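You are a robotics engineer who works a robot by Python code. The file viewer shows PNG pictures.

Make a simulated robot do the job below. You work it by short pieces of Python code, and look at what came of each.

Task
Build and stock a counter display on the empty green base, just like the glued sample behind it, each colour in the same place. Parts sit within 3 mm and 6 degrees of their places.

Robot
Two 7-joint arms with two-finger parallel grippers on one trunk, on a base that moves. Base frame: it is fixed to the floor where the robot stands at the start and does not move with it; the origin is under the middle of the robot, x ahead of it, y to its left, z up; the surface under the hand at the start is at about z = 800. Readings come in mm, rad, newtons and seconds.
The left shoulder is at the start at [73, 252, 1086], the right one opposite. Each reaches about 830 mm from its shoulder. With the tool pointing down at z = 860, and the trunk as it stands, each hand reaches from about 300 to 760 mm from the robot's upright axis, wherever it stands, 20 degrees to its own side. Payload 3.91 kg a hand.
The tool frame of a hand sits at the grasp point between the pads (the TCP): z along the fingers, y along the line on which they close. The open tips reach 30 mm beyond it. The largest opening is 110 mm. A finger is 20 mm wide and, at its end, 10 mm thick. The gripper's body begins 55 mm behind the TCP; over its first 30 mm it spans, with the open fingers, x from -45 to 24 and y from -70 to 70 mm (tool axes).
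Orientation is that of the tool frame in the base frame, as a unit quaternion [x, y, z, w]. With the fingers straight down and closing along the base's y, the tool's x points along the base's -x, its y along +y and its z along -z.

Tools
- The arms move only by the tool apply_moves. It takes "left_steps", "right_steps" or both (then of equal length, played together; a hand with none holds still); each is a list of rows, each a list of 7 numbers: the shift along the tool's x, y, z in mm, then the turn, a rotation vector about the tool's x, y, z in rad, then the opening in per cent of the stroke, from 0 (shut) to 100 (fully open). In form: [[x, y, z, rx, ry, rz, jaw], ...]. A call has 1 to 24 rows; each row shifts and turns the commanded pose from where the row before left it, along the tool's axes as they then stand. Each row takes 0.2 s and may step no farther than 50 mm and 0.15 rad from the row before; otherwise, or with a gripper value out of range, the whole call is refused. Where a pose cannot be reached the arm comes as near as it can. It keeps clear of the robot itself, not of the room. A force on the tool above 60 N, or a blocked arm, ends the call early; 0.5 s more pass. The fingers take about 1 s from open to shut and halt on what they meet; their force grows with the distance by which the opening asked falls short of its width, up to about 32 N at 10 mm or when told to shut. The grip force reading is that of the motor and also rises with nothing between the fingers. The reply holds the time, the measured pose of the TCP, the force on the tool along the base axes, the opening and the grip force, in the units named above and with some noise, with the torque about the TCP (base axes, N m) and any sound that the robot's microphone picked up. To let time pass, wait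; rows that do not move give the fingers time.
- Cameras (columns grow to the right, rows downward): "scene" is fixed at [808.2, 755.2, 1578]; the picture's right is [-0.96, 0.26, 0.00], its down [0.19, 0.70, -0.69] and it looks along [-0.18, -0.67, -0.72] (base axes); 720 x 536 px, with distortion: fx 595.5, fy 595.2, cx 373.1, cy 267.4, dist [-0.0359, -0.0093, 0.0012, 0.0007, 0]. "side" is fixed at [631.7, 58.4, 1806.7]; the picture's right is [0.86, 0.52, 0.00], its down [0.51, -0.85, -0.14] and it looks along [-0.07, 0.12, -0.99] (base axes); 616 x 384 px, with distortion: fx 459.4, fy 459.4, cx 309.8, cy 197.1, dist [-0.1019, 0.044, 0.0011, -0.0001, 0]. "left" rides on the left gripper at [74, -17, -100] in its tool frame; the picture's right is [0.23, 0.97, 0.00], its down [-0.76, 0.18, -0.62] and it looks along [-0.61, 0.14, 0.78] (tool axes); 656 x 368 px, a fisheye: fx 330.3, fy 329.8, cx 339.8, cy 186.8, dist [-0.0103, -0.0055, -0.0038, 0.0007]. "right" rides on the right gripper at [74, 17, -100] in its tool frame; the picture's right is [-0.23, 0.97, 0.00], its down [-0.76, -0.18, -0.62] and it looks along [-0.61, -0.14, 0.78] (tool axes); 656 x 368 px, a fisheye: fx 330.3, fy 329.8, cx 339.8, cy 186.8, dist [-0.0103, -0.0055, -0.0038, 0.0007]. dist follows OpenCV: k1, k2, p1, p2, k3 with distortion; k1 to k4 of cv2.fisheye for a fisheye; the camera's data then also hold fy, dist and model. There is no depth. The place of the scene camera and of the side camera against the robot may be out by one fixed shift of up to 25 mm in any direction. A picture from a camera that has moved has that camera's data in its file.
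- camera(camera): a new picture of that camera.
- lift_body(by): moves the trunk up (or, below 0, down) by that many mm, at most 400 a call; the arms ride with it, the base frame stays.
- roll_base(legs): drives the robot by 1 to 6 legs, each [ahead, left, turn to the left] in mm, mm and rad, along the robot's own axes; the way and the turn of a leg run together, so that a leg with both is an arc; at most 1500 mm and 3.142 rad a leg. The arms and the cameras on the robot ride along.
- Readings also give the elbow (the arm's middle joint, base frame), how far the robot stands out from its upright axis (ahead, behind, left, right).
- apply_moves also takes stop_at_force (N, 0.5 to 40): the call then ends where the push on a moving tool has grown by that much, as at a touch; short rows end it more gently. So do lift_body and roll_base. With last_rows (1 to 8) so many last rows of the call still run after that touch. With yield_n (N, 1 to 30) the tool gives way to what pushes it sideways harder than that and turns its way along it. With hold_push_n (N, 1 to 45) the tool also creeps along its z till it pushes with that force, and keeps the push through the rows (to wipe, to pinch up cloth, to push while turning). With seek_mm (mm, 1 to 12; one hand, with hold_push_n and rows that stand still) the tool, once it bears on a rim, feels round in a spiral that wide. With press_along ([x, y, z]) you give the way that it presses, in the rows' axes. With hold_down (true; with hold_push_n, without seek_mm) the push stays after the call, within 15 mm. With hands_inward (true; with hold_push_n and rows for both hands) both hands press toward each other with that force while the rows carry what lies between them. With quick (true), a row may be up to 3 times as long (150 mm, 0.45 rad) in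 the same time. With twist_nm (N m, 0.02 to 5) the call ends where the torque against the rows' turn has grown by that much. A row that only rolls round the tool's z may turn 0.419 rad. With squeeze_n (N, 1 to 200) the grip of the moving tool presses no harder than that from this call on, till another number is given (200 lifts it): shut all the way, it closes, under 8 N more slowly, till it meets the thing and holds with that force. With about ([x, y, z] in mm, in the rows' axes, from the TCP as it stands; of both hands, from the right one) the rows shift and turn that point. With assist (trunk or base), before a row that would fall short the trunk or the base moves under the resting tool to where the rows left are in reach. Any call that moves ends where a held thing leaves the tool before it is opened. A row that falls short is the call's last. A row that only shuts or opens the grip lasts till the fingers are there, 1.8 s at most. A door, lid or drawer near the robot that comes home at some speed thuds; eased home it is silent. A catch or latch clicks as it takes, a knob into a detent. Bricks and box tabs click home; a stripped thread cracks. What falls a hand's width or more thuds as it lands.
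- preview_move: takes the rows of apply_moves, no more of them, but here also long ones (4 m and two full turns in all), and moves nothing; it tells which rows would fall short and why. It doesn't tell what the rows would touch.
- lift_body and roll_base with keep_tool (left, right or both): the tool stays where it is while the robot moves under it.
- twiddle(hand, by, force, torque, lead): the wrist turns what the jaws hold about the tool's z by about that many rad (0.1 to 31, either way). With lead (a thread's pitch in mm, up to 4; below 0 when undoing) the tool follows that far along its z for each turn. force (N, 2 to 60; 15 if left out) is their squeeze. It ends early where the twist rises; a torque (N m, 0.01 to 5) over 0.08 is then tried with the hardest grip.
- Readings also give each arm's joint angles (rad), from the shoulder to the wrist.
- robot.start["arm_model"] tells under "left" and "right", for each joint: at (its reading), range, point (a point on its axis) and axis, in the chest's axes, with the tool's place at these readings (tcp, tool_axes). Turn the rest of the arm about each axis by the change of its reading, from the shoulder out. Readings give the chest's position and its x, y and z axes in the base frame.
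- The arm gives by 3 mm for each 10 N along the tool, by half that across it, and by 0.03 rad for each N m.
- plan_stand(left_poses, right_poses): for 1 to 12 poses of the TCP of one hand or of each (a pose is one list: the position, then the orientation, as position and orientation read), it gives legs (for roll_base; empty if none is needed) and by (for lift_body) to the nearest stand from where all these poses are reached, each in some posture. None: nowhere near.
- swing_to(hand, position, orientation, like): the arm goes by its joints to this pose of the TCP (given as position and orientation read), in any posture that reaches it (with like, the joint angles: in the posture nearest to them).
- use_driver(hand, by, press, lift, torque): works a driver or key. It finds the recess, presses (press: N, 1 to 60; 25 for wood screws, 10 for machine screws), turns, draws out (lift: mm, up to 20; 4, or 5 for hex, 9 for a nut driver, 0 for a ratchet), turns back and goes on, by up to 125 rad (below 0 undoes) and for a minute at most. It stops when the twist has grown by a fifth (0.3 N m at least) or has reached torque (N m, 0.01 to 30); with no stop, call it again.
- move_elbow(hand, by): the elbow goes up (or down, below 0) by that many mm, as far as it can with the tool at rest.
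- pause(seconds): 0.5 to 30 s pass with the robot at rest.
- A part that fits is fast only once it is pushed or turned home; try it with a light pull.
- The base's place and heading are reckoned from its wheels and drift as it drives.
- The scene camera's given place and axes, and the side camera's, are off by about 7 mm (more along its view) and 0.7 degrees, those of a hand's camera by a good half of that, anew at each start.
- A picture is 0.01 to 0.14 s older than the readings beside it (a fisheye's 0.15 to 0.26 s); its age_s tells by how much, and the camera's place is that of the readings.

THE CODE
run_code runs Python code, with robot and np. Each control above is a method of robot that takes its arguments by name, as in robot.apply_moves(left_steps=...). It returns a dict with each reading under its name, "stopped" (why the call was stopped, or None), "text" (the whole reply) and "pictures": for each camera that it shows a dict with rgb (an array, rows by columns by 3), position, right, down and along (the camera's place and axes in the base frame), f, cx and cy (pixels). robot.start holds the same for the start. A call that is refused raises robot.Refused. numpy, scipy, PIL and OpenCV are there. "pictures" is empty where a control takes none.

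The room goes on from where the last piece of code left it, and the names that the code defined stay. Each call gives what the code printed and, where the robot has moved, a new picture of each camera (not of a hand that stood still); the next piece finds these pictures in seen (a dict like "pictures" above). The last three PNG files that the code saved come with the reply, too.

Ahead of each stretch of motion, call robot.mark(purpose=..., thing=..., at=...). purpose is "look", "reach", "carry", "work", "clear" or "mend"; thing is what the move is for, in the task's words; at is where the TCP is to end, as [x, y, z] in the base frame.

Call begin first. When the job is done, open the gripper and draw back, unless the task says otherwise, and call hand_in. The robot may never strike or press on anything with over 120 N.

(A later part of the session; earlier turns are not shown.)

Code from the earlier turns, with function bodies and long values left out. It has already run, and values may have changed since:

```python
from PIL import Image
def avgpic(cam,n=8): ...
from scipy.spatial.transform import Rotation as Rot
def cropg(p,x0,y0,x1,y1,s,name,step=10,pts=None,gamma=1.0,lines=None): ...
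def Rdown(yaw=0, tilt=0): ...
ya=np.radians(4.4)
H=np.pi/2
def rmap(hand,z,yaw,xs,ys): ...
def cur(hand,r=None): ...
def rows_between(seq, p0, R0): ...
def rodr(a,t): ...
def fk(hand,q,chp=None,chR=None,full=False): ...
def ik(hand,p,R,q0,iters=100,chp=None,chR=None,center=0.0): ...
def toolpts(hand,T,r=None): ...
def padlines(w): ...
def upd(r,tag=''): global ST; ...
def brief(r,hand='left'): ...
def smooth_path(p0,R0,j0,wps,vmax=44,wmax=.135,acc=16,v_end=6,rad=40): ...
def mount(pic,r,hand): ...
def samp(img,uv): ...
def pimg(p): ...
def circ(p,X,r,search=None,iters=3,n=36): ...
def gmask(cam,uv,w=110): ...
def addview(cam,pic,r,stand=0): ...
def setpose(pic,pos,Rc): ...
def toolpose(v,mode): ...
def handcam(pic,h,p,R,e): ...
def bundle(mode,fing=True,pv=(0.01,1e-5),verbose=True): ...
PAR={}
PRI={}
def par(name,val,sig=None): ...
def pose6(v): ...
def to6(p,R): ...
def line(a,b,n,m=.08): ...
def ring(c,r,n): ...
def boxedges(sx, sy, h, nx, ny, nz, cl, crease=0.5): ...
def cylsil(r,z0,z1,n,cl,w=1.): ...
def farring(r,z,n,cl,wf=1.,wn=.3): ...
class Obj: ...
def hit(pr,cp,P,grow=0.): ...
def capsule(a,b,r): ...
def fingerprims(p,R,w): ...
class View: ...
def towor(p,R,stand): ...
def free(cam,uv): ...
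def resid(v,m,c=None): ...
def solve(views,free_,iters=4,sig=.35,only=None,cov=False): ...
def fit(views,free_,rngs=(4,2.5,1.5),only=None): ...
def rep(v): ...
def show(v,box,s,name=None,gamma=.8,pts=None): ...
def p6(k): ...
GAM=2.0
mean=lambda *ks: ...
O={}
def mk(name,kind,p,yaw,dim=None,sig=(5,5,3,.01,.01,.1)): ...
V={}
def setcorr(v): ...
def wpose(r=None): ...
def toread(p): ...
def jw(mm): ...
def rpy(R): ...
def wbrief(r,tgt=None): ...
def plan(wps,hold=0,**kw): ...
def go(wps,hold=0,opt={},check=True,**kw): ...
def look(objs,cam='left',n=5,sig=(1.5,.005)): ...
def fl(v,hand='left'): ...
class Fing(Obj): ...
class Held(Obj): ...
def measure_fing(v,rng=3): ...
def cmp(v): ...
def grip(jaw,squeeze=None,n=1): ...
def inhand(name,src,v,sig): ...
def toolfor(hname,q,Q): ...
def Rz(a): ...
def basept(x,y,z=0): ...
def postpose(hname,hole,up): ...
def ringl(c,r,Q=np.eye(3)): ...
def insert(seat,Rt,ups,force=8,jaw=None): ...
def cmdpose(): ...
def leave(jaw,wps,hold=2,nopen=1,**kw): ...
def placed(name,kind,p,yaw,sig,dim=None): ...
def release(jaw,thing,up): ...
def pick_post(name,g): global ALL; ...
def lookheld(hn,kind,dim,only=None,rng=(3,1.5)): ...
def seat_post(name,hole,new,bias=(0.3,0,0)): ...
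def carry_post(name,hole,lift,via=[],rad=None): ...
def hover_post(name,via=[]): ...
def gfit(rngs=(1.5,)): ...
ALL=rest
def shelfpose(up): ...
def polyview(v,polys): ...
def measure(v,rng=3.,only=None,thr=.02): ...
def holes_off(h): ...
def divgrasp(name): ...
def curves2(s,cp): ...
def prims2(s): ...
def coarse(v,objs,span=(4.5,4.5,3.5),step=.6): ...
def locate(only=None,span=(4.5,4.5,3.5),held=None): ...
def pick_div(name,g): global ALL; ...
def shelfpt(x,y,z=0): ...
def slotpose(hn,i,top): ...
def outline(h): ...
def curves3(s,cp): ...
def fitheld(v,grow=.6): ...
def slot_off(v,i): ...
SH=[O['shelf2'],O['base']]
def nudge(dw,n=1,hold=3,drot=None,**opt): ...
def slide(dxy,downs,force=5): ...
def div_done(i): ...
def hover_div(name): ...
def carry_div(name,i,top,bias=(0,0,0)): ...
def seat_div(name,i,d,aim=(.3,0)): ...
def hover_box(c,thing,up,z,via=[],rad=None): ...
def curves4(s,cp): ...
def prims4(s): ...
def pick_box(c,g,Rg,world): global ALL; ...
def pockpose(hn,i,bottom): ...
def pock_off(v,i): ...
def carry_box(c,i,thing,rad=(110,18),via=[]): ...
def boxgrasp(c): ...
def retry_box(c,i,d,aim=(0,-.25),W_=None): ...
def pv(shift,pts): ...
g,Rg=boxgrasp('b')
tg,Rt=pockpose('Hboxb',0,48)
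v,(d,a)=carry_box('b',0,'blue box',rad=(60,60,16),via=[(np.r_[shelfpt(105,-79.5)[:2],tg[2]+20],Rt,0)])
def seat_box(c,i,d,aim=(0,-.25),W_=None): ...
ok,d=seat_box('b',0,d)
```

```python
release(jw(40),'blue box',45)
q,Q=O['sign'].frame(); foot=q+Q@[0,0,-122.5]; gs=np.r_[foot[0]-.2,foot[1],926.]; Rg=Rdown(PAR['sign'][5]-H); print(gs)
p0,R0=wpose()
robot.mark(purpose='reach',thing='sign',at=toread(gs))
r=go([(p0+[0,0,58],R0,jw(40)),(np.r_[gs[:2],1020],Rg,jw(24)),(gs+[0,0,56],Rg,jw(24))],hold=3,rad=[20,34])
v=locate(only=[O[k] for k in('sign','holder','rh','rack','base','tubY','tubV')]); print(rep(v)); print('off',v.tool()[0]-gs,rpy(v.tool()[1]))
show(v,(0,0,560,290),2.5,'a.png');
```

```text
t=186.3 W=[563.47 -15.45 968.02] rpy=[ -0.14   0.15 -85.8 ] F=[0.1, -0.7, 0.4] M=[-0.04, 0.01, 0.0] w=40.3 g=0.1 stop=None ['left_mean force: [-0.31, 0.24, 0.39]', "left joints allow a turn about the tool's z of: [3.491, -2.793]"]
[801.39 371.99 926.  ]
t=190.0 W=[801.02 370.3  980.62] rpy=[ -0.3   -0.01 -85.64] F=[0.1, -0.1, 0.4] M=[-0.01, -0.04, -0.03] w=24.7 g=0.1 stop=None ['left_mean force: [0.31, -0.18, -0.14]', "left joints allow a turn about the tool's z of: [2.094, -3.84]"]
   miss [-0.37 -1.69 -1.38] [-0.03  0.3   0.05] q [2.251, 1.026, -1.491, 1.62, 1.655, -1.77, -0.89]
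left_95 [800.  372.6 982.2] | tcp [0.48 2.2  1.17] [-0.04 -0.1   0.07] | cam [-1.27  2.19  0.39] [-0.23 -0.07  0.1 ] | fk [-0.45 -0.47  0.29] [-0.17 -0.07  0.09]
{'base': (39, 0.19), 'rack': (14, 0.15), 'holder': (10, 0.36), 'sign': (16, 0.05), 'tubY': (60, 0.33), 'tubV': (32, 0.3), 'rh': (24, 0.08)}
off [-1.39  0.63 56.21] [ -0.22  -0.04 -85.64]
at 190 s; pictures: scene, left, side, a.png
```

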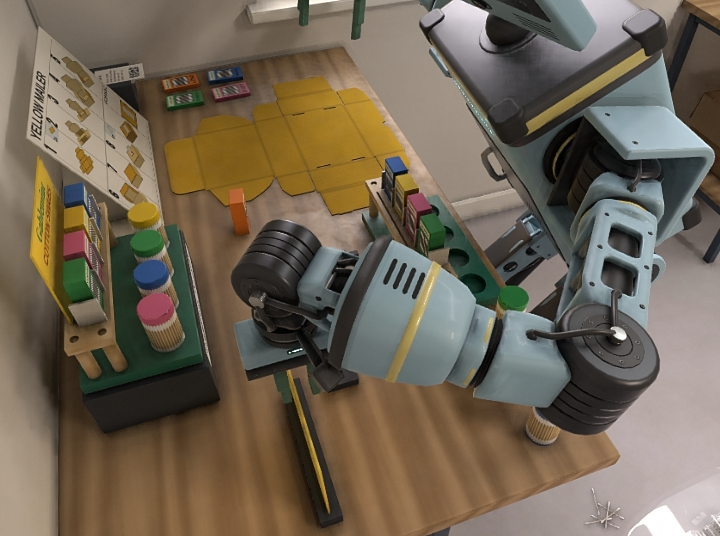

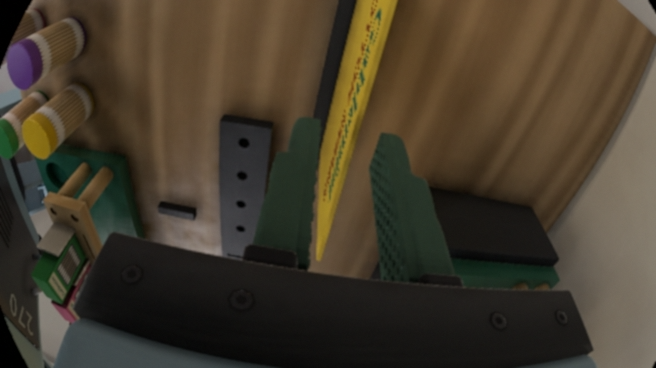

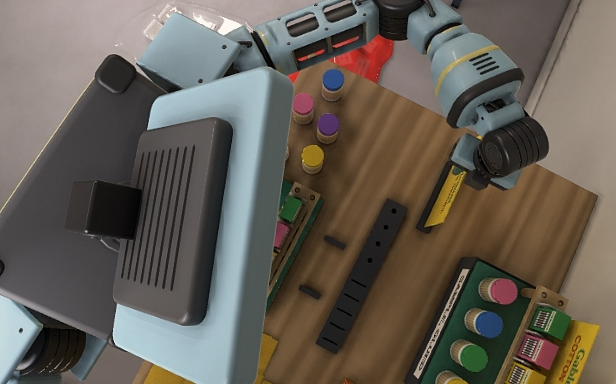

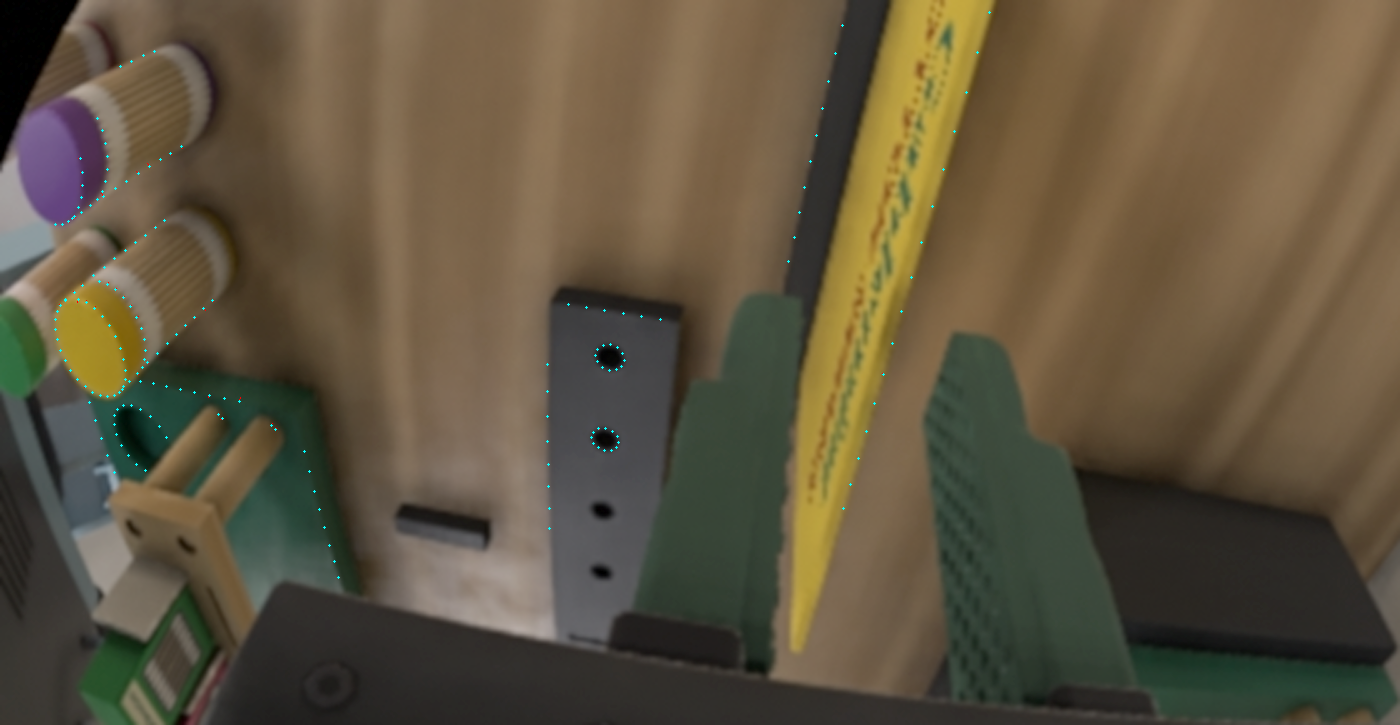

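```python
vsg=v
par('Dsg',[199.7,2.9,134],[.5,.3,.01])
q,Q=O['sign'].frame(); Qn=Rot.from_rotvec(np.radians(1.73)*np.array([-np.sin(ya),np.cos(ya),0])).as_matrix()@Rz(PAR['sign'][5]-H)
O['sg']=Obj('sg','thin',to6(q,Qn),(1,1,1,.0005,.01,.01),'sg'); ALL.remove(O['sign']); ALL.append(O['sg'])
vv=[V[k] for k in['scene0','side0','right0','left2','left_1','left_63','left_89','left_95']]
for w in vv: w.objs=[o for o in w.objs if o.name!='sign']+[O['sg']]; w.meas.pop('sign',None)
cv_=fit(vv,['sg','Dsg'],(2,1.5),only=[O['sg']]); print(p6('sg'),PAR['Dsg'],cv_['sg'][:3],[rep(w).get('sg') for w in vv])
q,Q=O['sg'].frame(); foot=q+Q@[0,0,-122.5]; gs=np.r_[foot[0]-.2,foot[1],926.]; Rg=Rdown(PAR['sg'][5]); print(gs)
r=go([(gs+[0,0,42],Rg,jw(24)),(gs,Rg,jw(24))],hold=3,rad=8)
WS=[O[k] for k in('holder','rh','rack','base','tubY','tubV')]
v=locate(only=WS+[O['sg']]); print(rep(v)); print('off',v.tool()[0]-gs,rpy(v.tool()[1])); vg=v
show(v,(0,0,560,290),2.5,'a.png');
```

```text
[805.16 372.27 936.65  -0.14   1.69 -85.69] [199.68   2.71 134.  ] [0.05 0.08 0.14] [(76, 0.09), (76, 0.08), (13, 0.04), (45, 0.16), (25, 0.15), (21, 0.12), (49, 0.05), (20, 0.06)]
[801.35 371.98 926.  ]
t=191.5 W=[802.39 373.23 927.41] rpy=[  0.35   0.02 -85.64] F=[-0.2, -1.0, -0.2] M=[0.03, -0.01, 0.0] w=24.7 g=0.0 stop=None ['left_mean force: [-0.13, -0.34, -0.23]', "left joints allow a turn about the tool's z of: [2.094, -3.84]"]
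   miss [1.04 1.24 1.41] [ 0.05 -0.34  0.04] q [2.145, 1.044, -1.506, 1.653, 1.593, -1.658, -0.887]
left_96 [802.1 371.7 928.3] | tcp [0.15 0.68 2.1 ] [-0.06 -0.16  0.14] | cam [-0.01  2.08  0.37] [-0.01 -0.19  0.14] | fk [-0.59 -0.17  0.92] [ 0.07 -0.16  0.29]
{'base': (26, 0.29), 'rack': (15, 0.18), 'holder': (8, 0.68), 'tubY': (35, 0.37), 'tubV': (4, 0.66), 'rh': (16, 0.07), 'sg': (17, 0.29)}
off [ 0.71 -0.28  2.35] [  0.4    0.   -85.57]
at 192 s; pictures: scene, left, side, a.png
```

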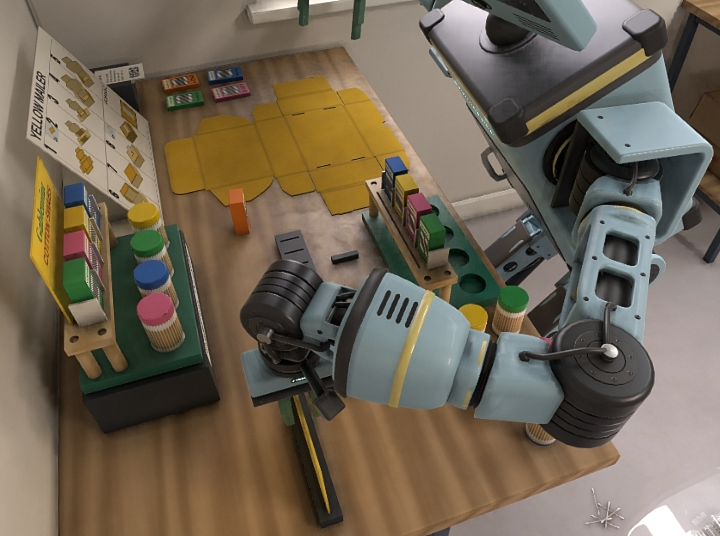

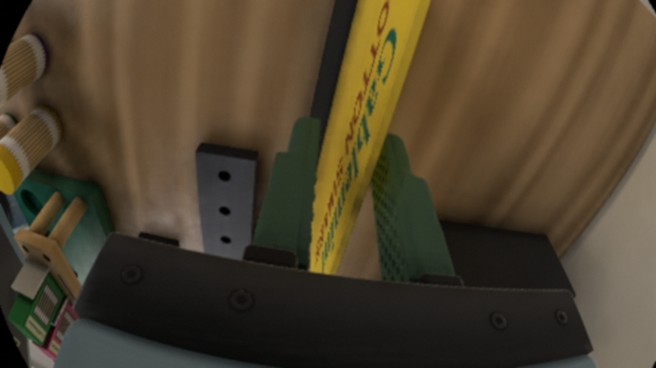

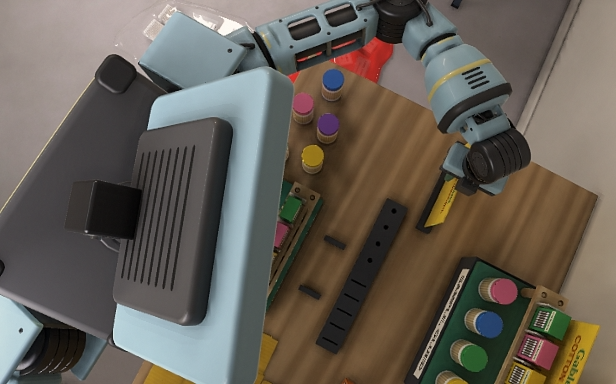

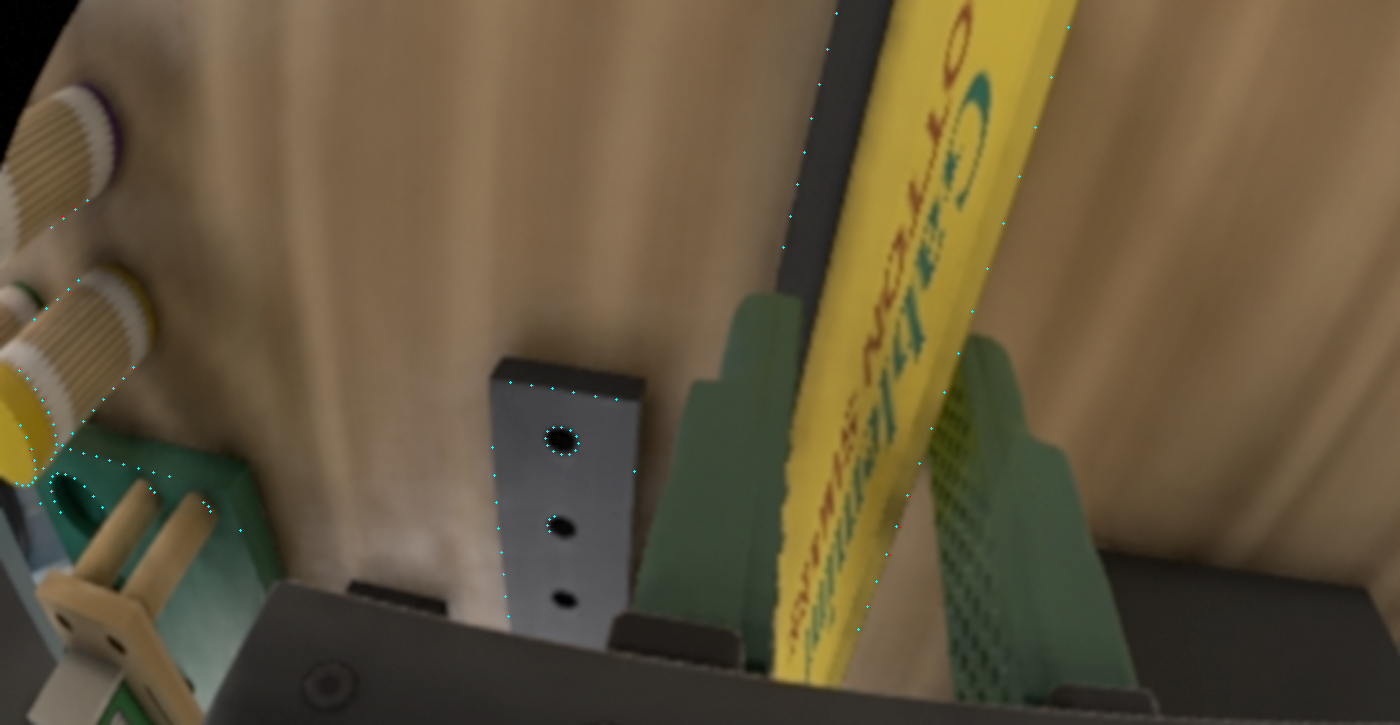

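```python
r=grip(0,squeeze=200,n=3); assert r['left_grip_width']<4.5
ALL.remove(O['sg'])
v=locate(only=WS)
st=Obj('sgv','thin',[foot[0]-.2,foot[1],q[2],0,0,PAR['sg'][5]],1,'sg')
h=inhand('Hsg',st,v,1); print('in hand',p6('Hsg'))
PAR['Hsg'][[1,3,5]]=0; PRI['Hsg']=(PAR['Hsg'].copy(),np.array([.4,.15,.4,.002,.002,.003]))
v.objs=ALL+[h]; fitheld(v); print('in hand',p6('Hsg'),rep(v))
def signpose(top):
    p,R=O['shelf2'].frame(); return toolfor('Hsg',shelfpt(PAR['Dshelf'][5],0,top),R@Rz(-H))
tg,Rt=signpose(143); p0,R0=wpose(); z=tg[2]+14; print(tg)
robot.mark(purpose='carry',thing='sign',at=toread(signpose(126)[0]))
via=shelfpt(90,0)
r=go([(np.r_[p0[:2],z],R0,0),(np.r_[via[:2],z],Rt,0),(np.r_[tg[:2]+[3,0],z],Rt,0),(tg,Rt,0)],hold=3,rad=[85,55,12],vmax=38,acc=12)
v=locate(only=SH+[O['rack'],O['rh']],held=('Hsg','thin','sg')); h=v.objs[-1]; print(rep(v))
s_=look(ALL+[h],'scene'); d_=look(ALL+[h],'side')
cropg(v.cam(),200,0,480,290,4,'a.png',lines=outline(h),gamma=.8)
a=cropg(s_.cam(),350,130,470,320,5,None,gamma=.7);b=cropg(s_.cam(),350,130,470,320,5,None,lines=outline(h),gamma=.7)
Image.fromarray(np.hstack([a,b])).save('b.png')
```

```text
t=192.7 W=[801.66 372.2  929.65] rpy=[  0.16  -0.07 -85.57] F=[-1.9, 1.1, -0.5] M=[-0.04, 0.2, 0.05] w=2.2 g=32.1 stop=None ['left_mean force: [-0.89, 0.47, 0.21]', "left joints allow a turn about the tool's z of: [2.094, -3.84]"]
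left_97 [802.5 372.6 928.9] | tcp [0.97 1.05 1.34] [ 0.09 -0.06  0.07] | cam [-0.06  1.66  1.07] [ 0.12 -0.24  0.02] | fk [ 0.21 -0.9   1.42] [ 0.09 -0.12  0.  ]
in hand [ 0.49 -1.16  7.77 -0.07 -0.09 -0.05]
in hand [ 0.49  0.    7.77  0.   -0.09  0.  ] {'base': (26, 0.16), 'rack': (22, 0.2), 'holder': (24, 0.47), 'tubY': (37, 0.45), 'tubV': (4, 1.1), 'rh': (36, 0.12)}
[ 584.24   64.41 1032.29]
t=196.6 W=[ 583.82   63.37 1029.18] rpy=[  0.32   0.32 -85.8 ] F=[0.0, -0.1, -0.2] M=[-0.01, -0.03, 0.01] w=2.2 g=31.8 stop=None ['left_mean force: [-0.27, -0.04, -0.33]', "left joints allow a turn about the tool's z of: [3.491, -1.047]"]
   miss [-0.42 -1.03 -3.11] [ 0.24 -0.3  -0.27] q [2.435, 0.443, -1.4, 2.239, 1.991, -1.628, 0.337]
left_98 [ 583.3   63.  1027.3] | tcp [ 0.46  0.66 -0.52] [-0.12 -0.08  0.18] | cam [1.44 0.85 0.03] [-0.1  -0.23  0.03] | fk [0.71 0.86 0.25] [-0.04 -0.06  0.08]
{'base': (64, 0.1), 'rack': (40, 0.13), 'rh': (12, 0.11)}
at 197 s; pictures: scene, left, side, a.png, b.png
```

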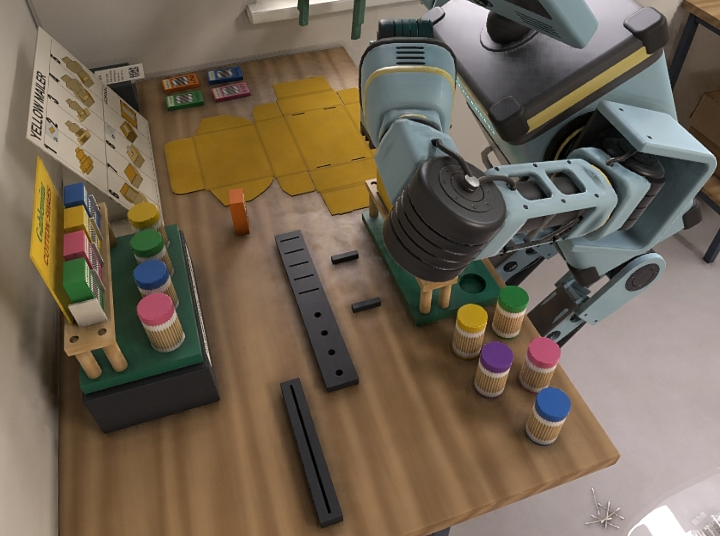

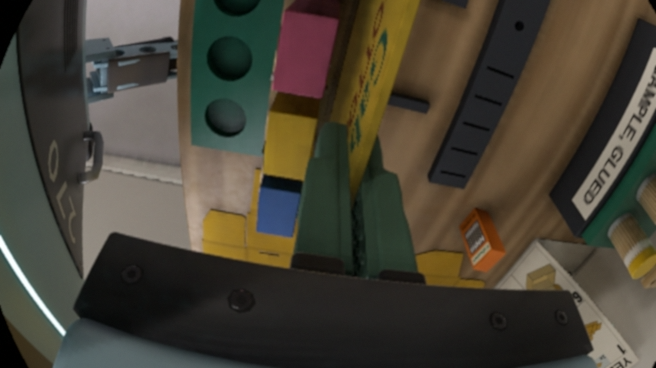

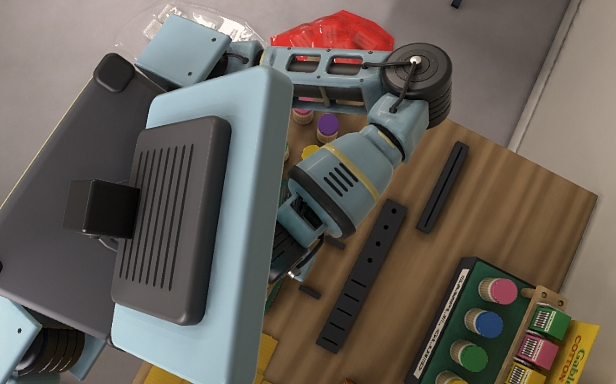

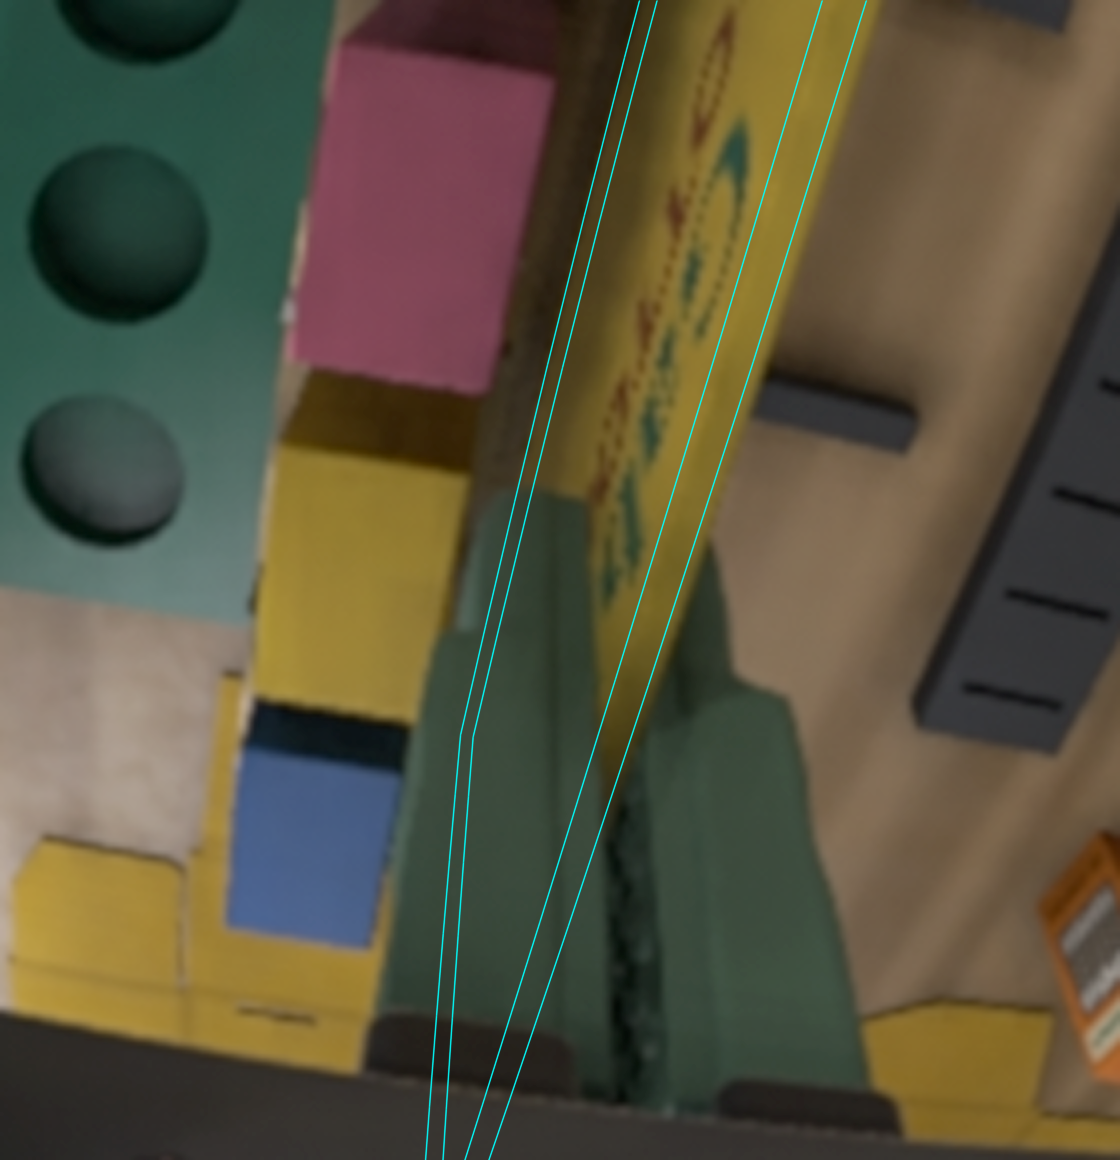

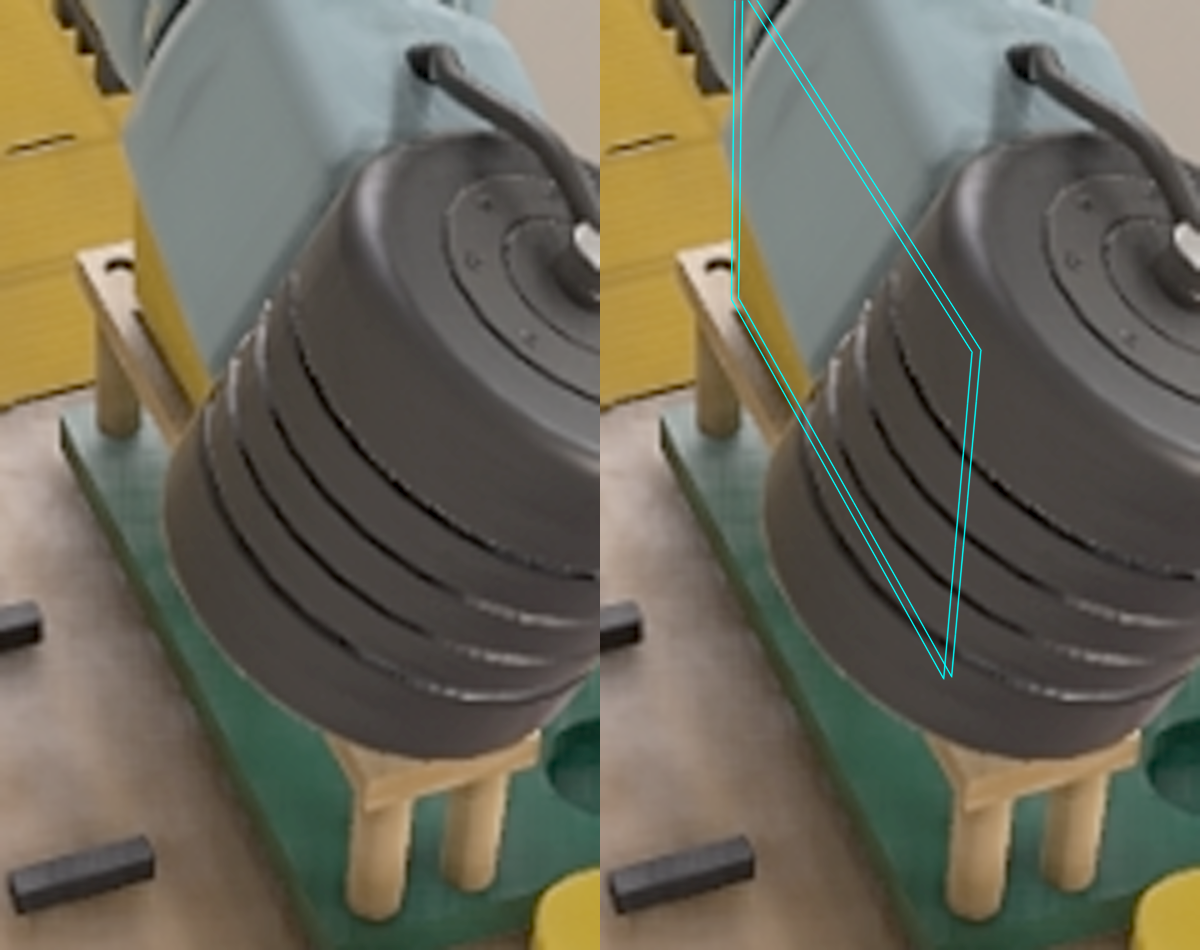

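```python
def enh(p,box,s,lo,hi,lines=None):
    q=dict(p); f=np.clip((pimg(p)-lo)/(hi-lo),0,1); q['rgb']=(f*255).astype(np.uint8); return cropg(q,*box,s,None,lines=lines)
v.pic=avgpic('left',16); v.lin=(pimg(v.pic)/255.)**GAM
def slotline():
    return [np.array([shelfpt(19.9+a,b) for a,b in[(-2,100.6),(2,100.6),(2,-100.6),(-2,-100.6),(-2,100.6)]])]
a=enh(v.cam(),(305,0,395,130),7,10,110); b=enh(v.cam(),(305,0,395,130),7,10,110,outline(h)[:1]+slotline())
Image.fromarray(np.hstack([a,b])).save('a.png')
a=enh(s_.cam(),(360,160,400,225),14,20,230); b=enh(s_.cam(),(360,160,400,225),14,20,230,outline(h)+slotline())
Image.fromarray(np.hstack([a,b])).save('b.png')
pr=avgpic('right',12); cropg(pr,440,60,656,260,5,'c.png',gamma=.8);
```

```text
at 197 s; pictures: a.png, b.png, c.png
```

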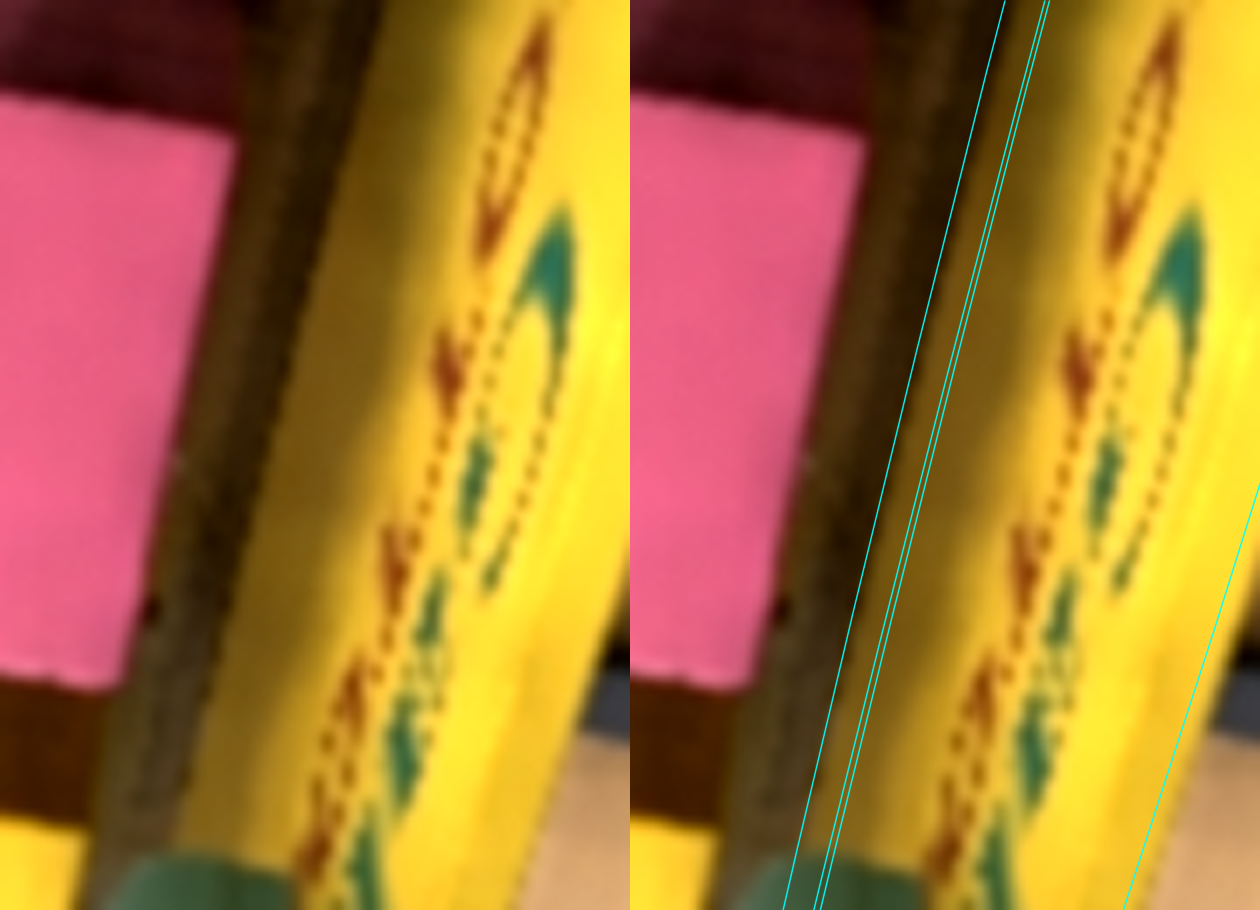

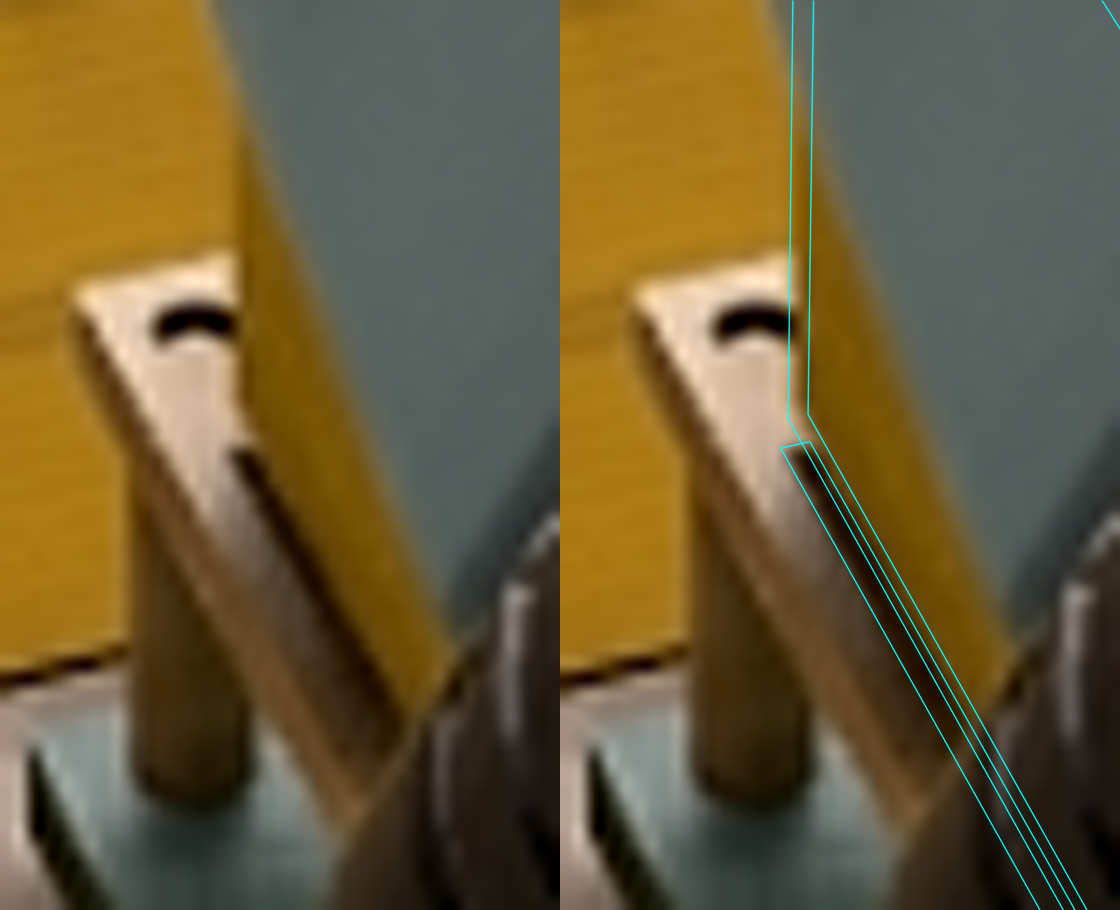

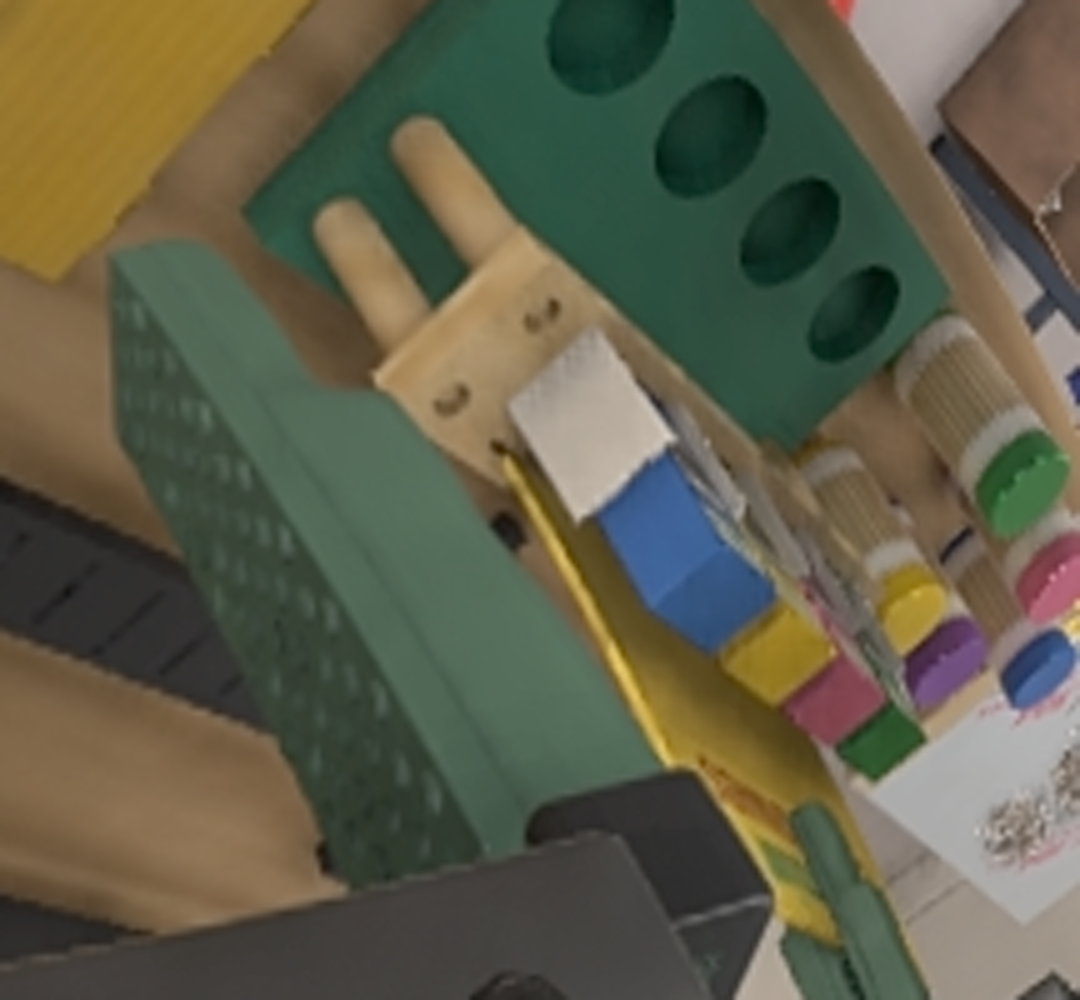

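```python
PAR['Dsg'][1]=3.0
PRI['Hsg']=(PRI['Hsg'][0],np.array([.4,.3,.4,.005,.002,.005]))
def fit_sign(v,free_=True):
    h=v.objs[-1]; v.robprims=lambda:[(k,c,R,hh-1.) for k,c,R,hh in fingerprims(*v.tool(),v.r['left_grip_width']+1)]
    keep=v.objs; v.objs=[h]
    for rg in(4,2.5,1.5):
        measure(v,rg,[h],thr=.006)
        if free_: solve([v],['Hsg'],3,sig=max(.35,rg/4),only=[h])
    v.objs=keep; del v.robprims; print(p6('Hsg'),rep(v))
def sign_off(v):
    h=v.objs[-1]; q,Q=h.frame(); p,R=O['shelf2'].frame()
    E=np.array([R.T@(q+Q@[-t*100,0,-134]-shelfpt(19.9,t*100)) for t in(1,-1)]); a=np.degrees(Rot.from_matrix(R.T@Q@Rz(H)).as_rotvec())
    print('left end',E[0],'right end',E[1],'angles',a); return E.mean(0),a
sign_off(v); fit_sign(v); d,a=sign_off(v)
show(v,(290,0,440,210),5,'a.png',gamma=.55)
a_=enh(s_.cam(),(360,160,400,225),14,20,230); b=enh(s_.cam(),(360,160,400,225),14,20,230,outline(h)[:1]+slotline())
Image.fromarray(np.hstack([a_,b])).save('b.png')
```

```text
left end [-0.05 -1.36  4.03] right end [-0.6  -1.36  4.05] angles [-0.   -0.32 -0.16]
[ 0.49  0.35  7.93  0.01 -0.08 -0.18] {'base': (64, 0.1), 'rack': (40, 0.13), 'rh': (12, 0.11), 'Hsg': (24, 0.09)}
left end [ 0.66 -1.35  4.21] right end [-0.53 -1.34  4.19] angles [ 0.01 -0.34 -0.34]
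at 197 s; pictures: a.png, b.png
```

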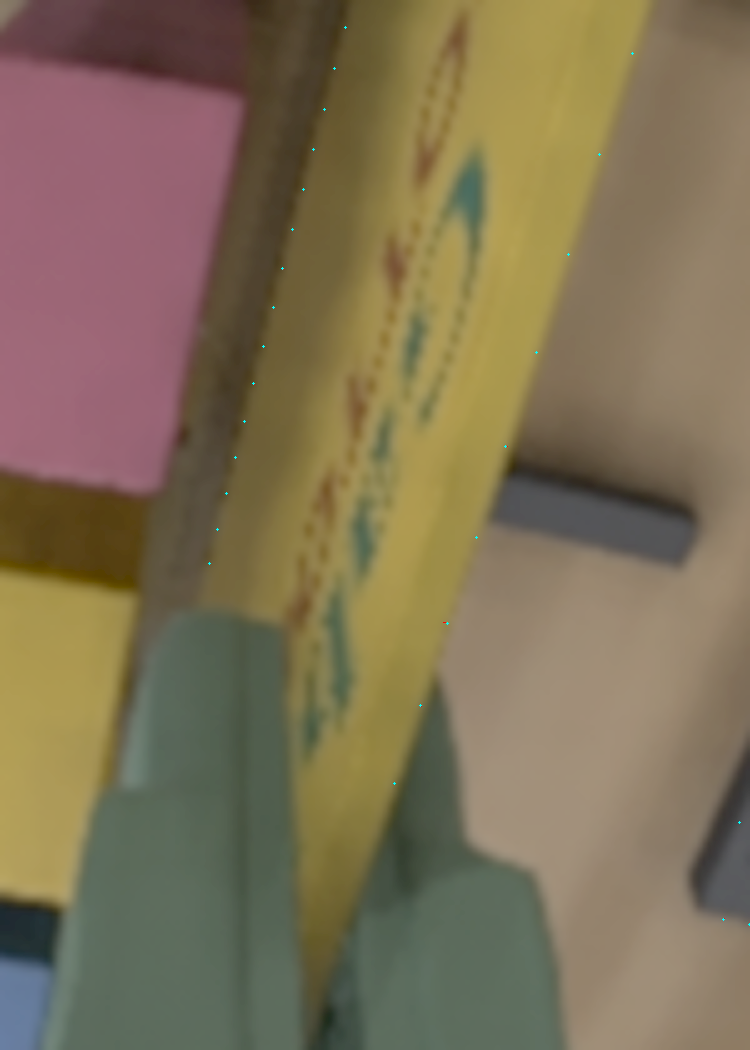

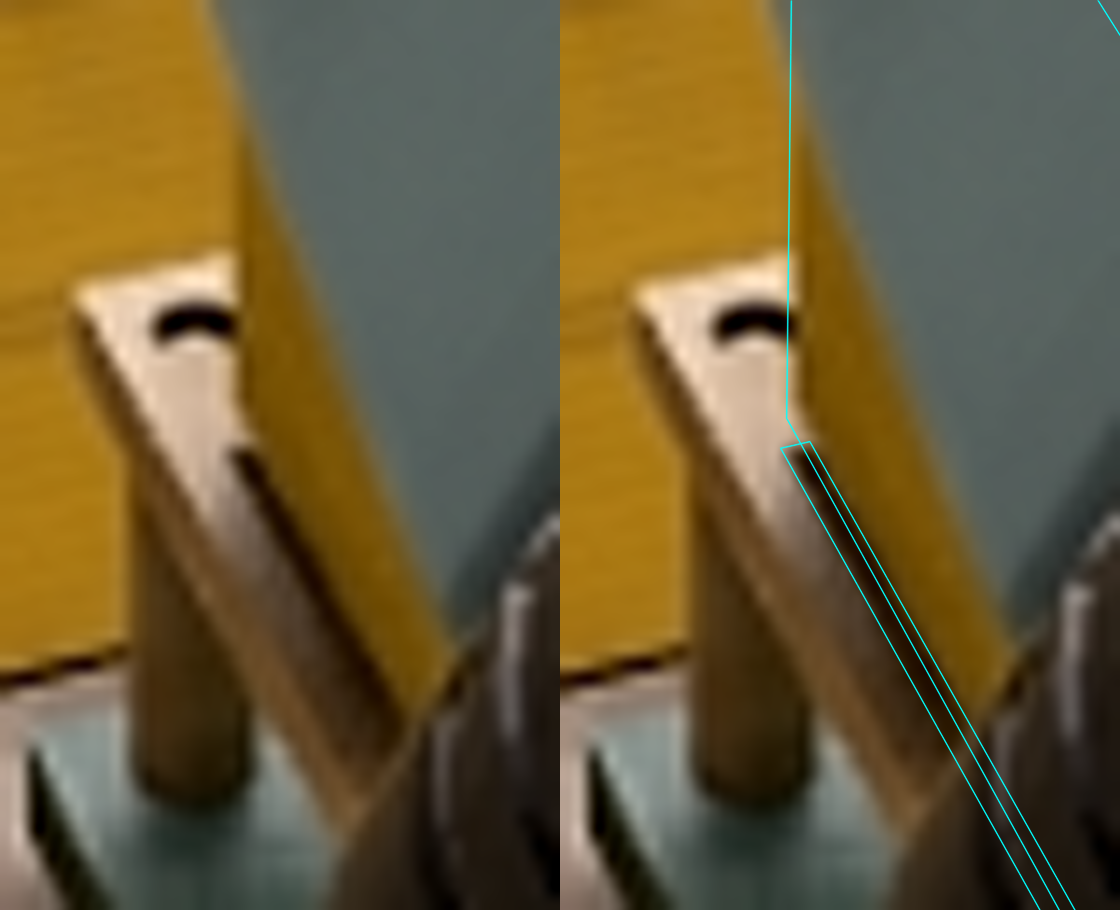

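```python
Rs=O['shelf2'].frame()[1]
nudge(Rs@[.1,1.1,-2.5],n=2,drot=[0,0,np.radians(.36)])
def sign_look():
    v=locate(only=SH+[O['rack'],O['rh']],held=('Hsg','thin','sg')); fit_sign(v,False); d,a=sign_off(v)
    h=v.objs[-1]; s_=look(ALL+[h],'scene')
    a_=enh(s_.cam(),(360,160,400,225),10,20,230); b=enh(s_.cam(),(360,160,400,225),10,20,230,outline(h)[:1]+slotline())
    c=enh(v.cam(),(305,0,395,130),5,10,110); Image.fromarray(np.hstack([a_,b,c])).save('b.png'); return v,d,a
v,d,a=sign_look()
```

```text
t=197.7 W=[ 583.51   65.08 1025.52] rpy=[  0.33   0.1  -85.05] F=[-0.8, 0.1, -0.9] M=[-0.02, 0.0, 0.03] w=2.2 g=32.2 stop=None ['left_mean force: [0.14, -0.45, -0.15]', "left joints allow a turn about the tool's z of: [3.491, -0.873]"]
left_101 [ 583.8   63.9 1025.8] | tcp [ 0.72 -0.56 -0.27] [-0.11 -0.11  0.06] | cam [ 0.66  0.77 -0.82] [-0.05 -0.13 -0.01] | fk [ 0.54  0.88 -0.57] [ 0.06 -0.05  0.07]
[ 0.49  0.35  7.93  0.01 -0.08 -0.18] {'base': (64, 0.11), 'rack': (40, 0.08), 'rh': (12, 0.1), 'Hsg': (24, 0.13)}
left end [ 0.32 -0.47  2.68] right end [ 0.98 -0.47  2.63] angles [ 0.01 -0.36  0.19]
at 198 s; pictures: scene, side, b.png
```

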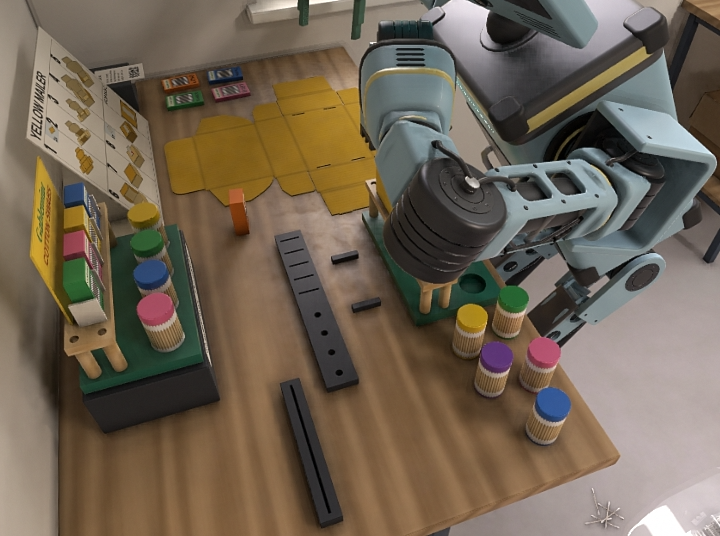

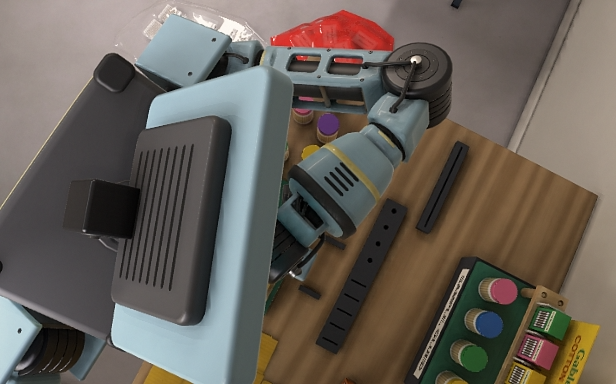

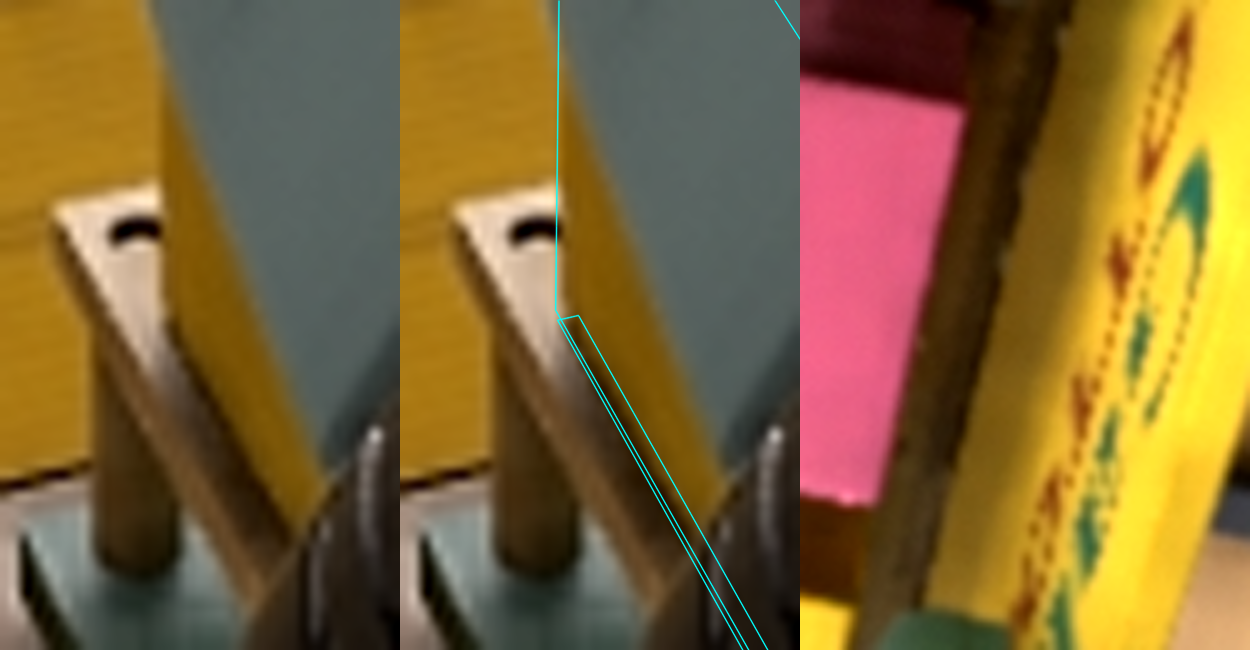

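```python
r=slide((-.35,.25),[1,2.5,4,6,8,10,12,14,16,16,16])
v,d,a=sign_look()
```

```text
t=200.4 W=[ 582.47   63.46 1010.98] rpy=[  0.42  -0.13 -85.25] F=[0.1, -0.6, 0.6] M=[-0.09, -0.04, -0.03] w=2.2 g=32.0 stop=stopped in row 11 (left hand): the force on the tool changed by as much as was asked; the commanded pose now lies on the row's line, as far along as the tool got ['left_mean force: [-0.31, 0.21, 4.74]', "left joints allow a turn about the tool's z of: [3.491, -2.793]", "stopped in row 11 (left hand): the force on the tool changed by as much as was asked; the commanded pose now lies on the row's line, as far along as the tool got"]
left_103 [ 583.2   64.  1012. ] | tcp [ 1.41 -0.05  0.74] [-0.05 -0.07  0.1 ] | cam [ 0.27  1.04 -1.  ] [-0.08 -0.19 -0.04] | fk [0.53 0.68 0.11] [-0.03 -0.1   0.01]
[ 0.49  0.35  7.93  0.01 -0.08 -0.18] {'base': (65, 0.11), 'rack': (40, 0.07), 'rh': (12, 0.07), 'Hsg': (24, 0.74)}
left end [ -0.11  -0.73 -11.43] right end [  0.39  -0.73 -10.85] angles [-0.17 -0.4   0.14]
at 200 s; pictures: scene, left, side, b.png
```

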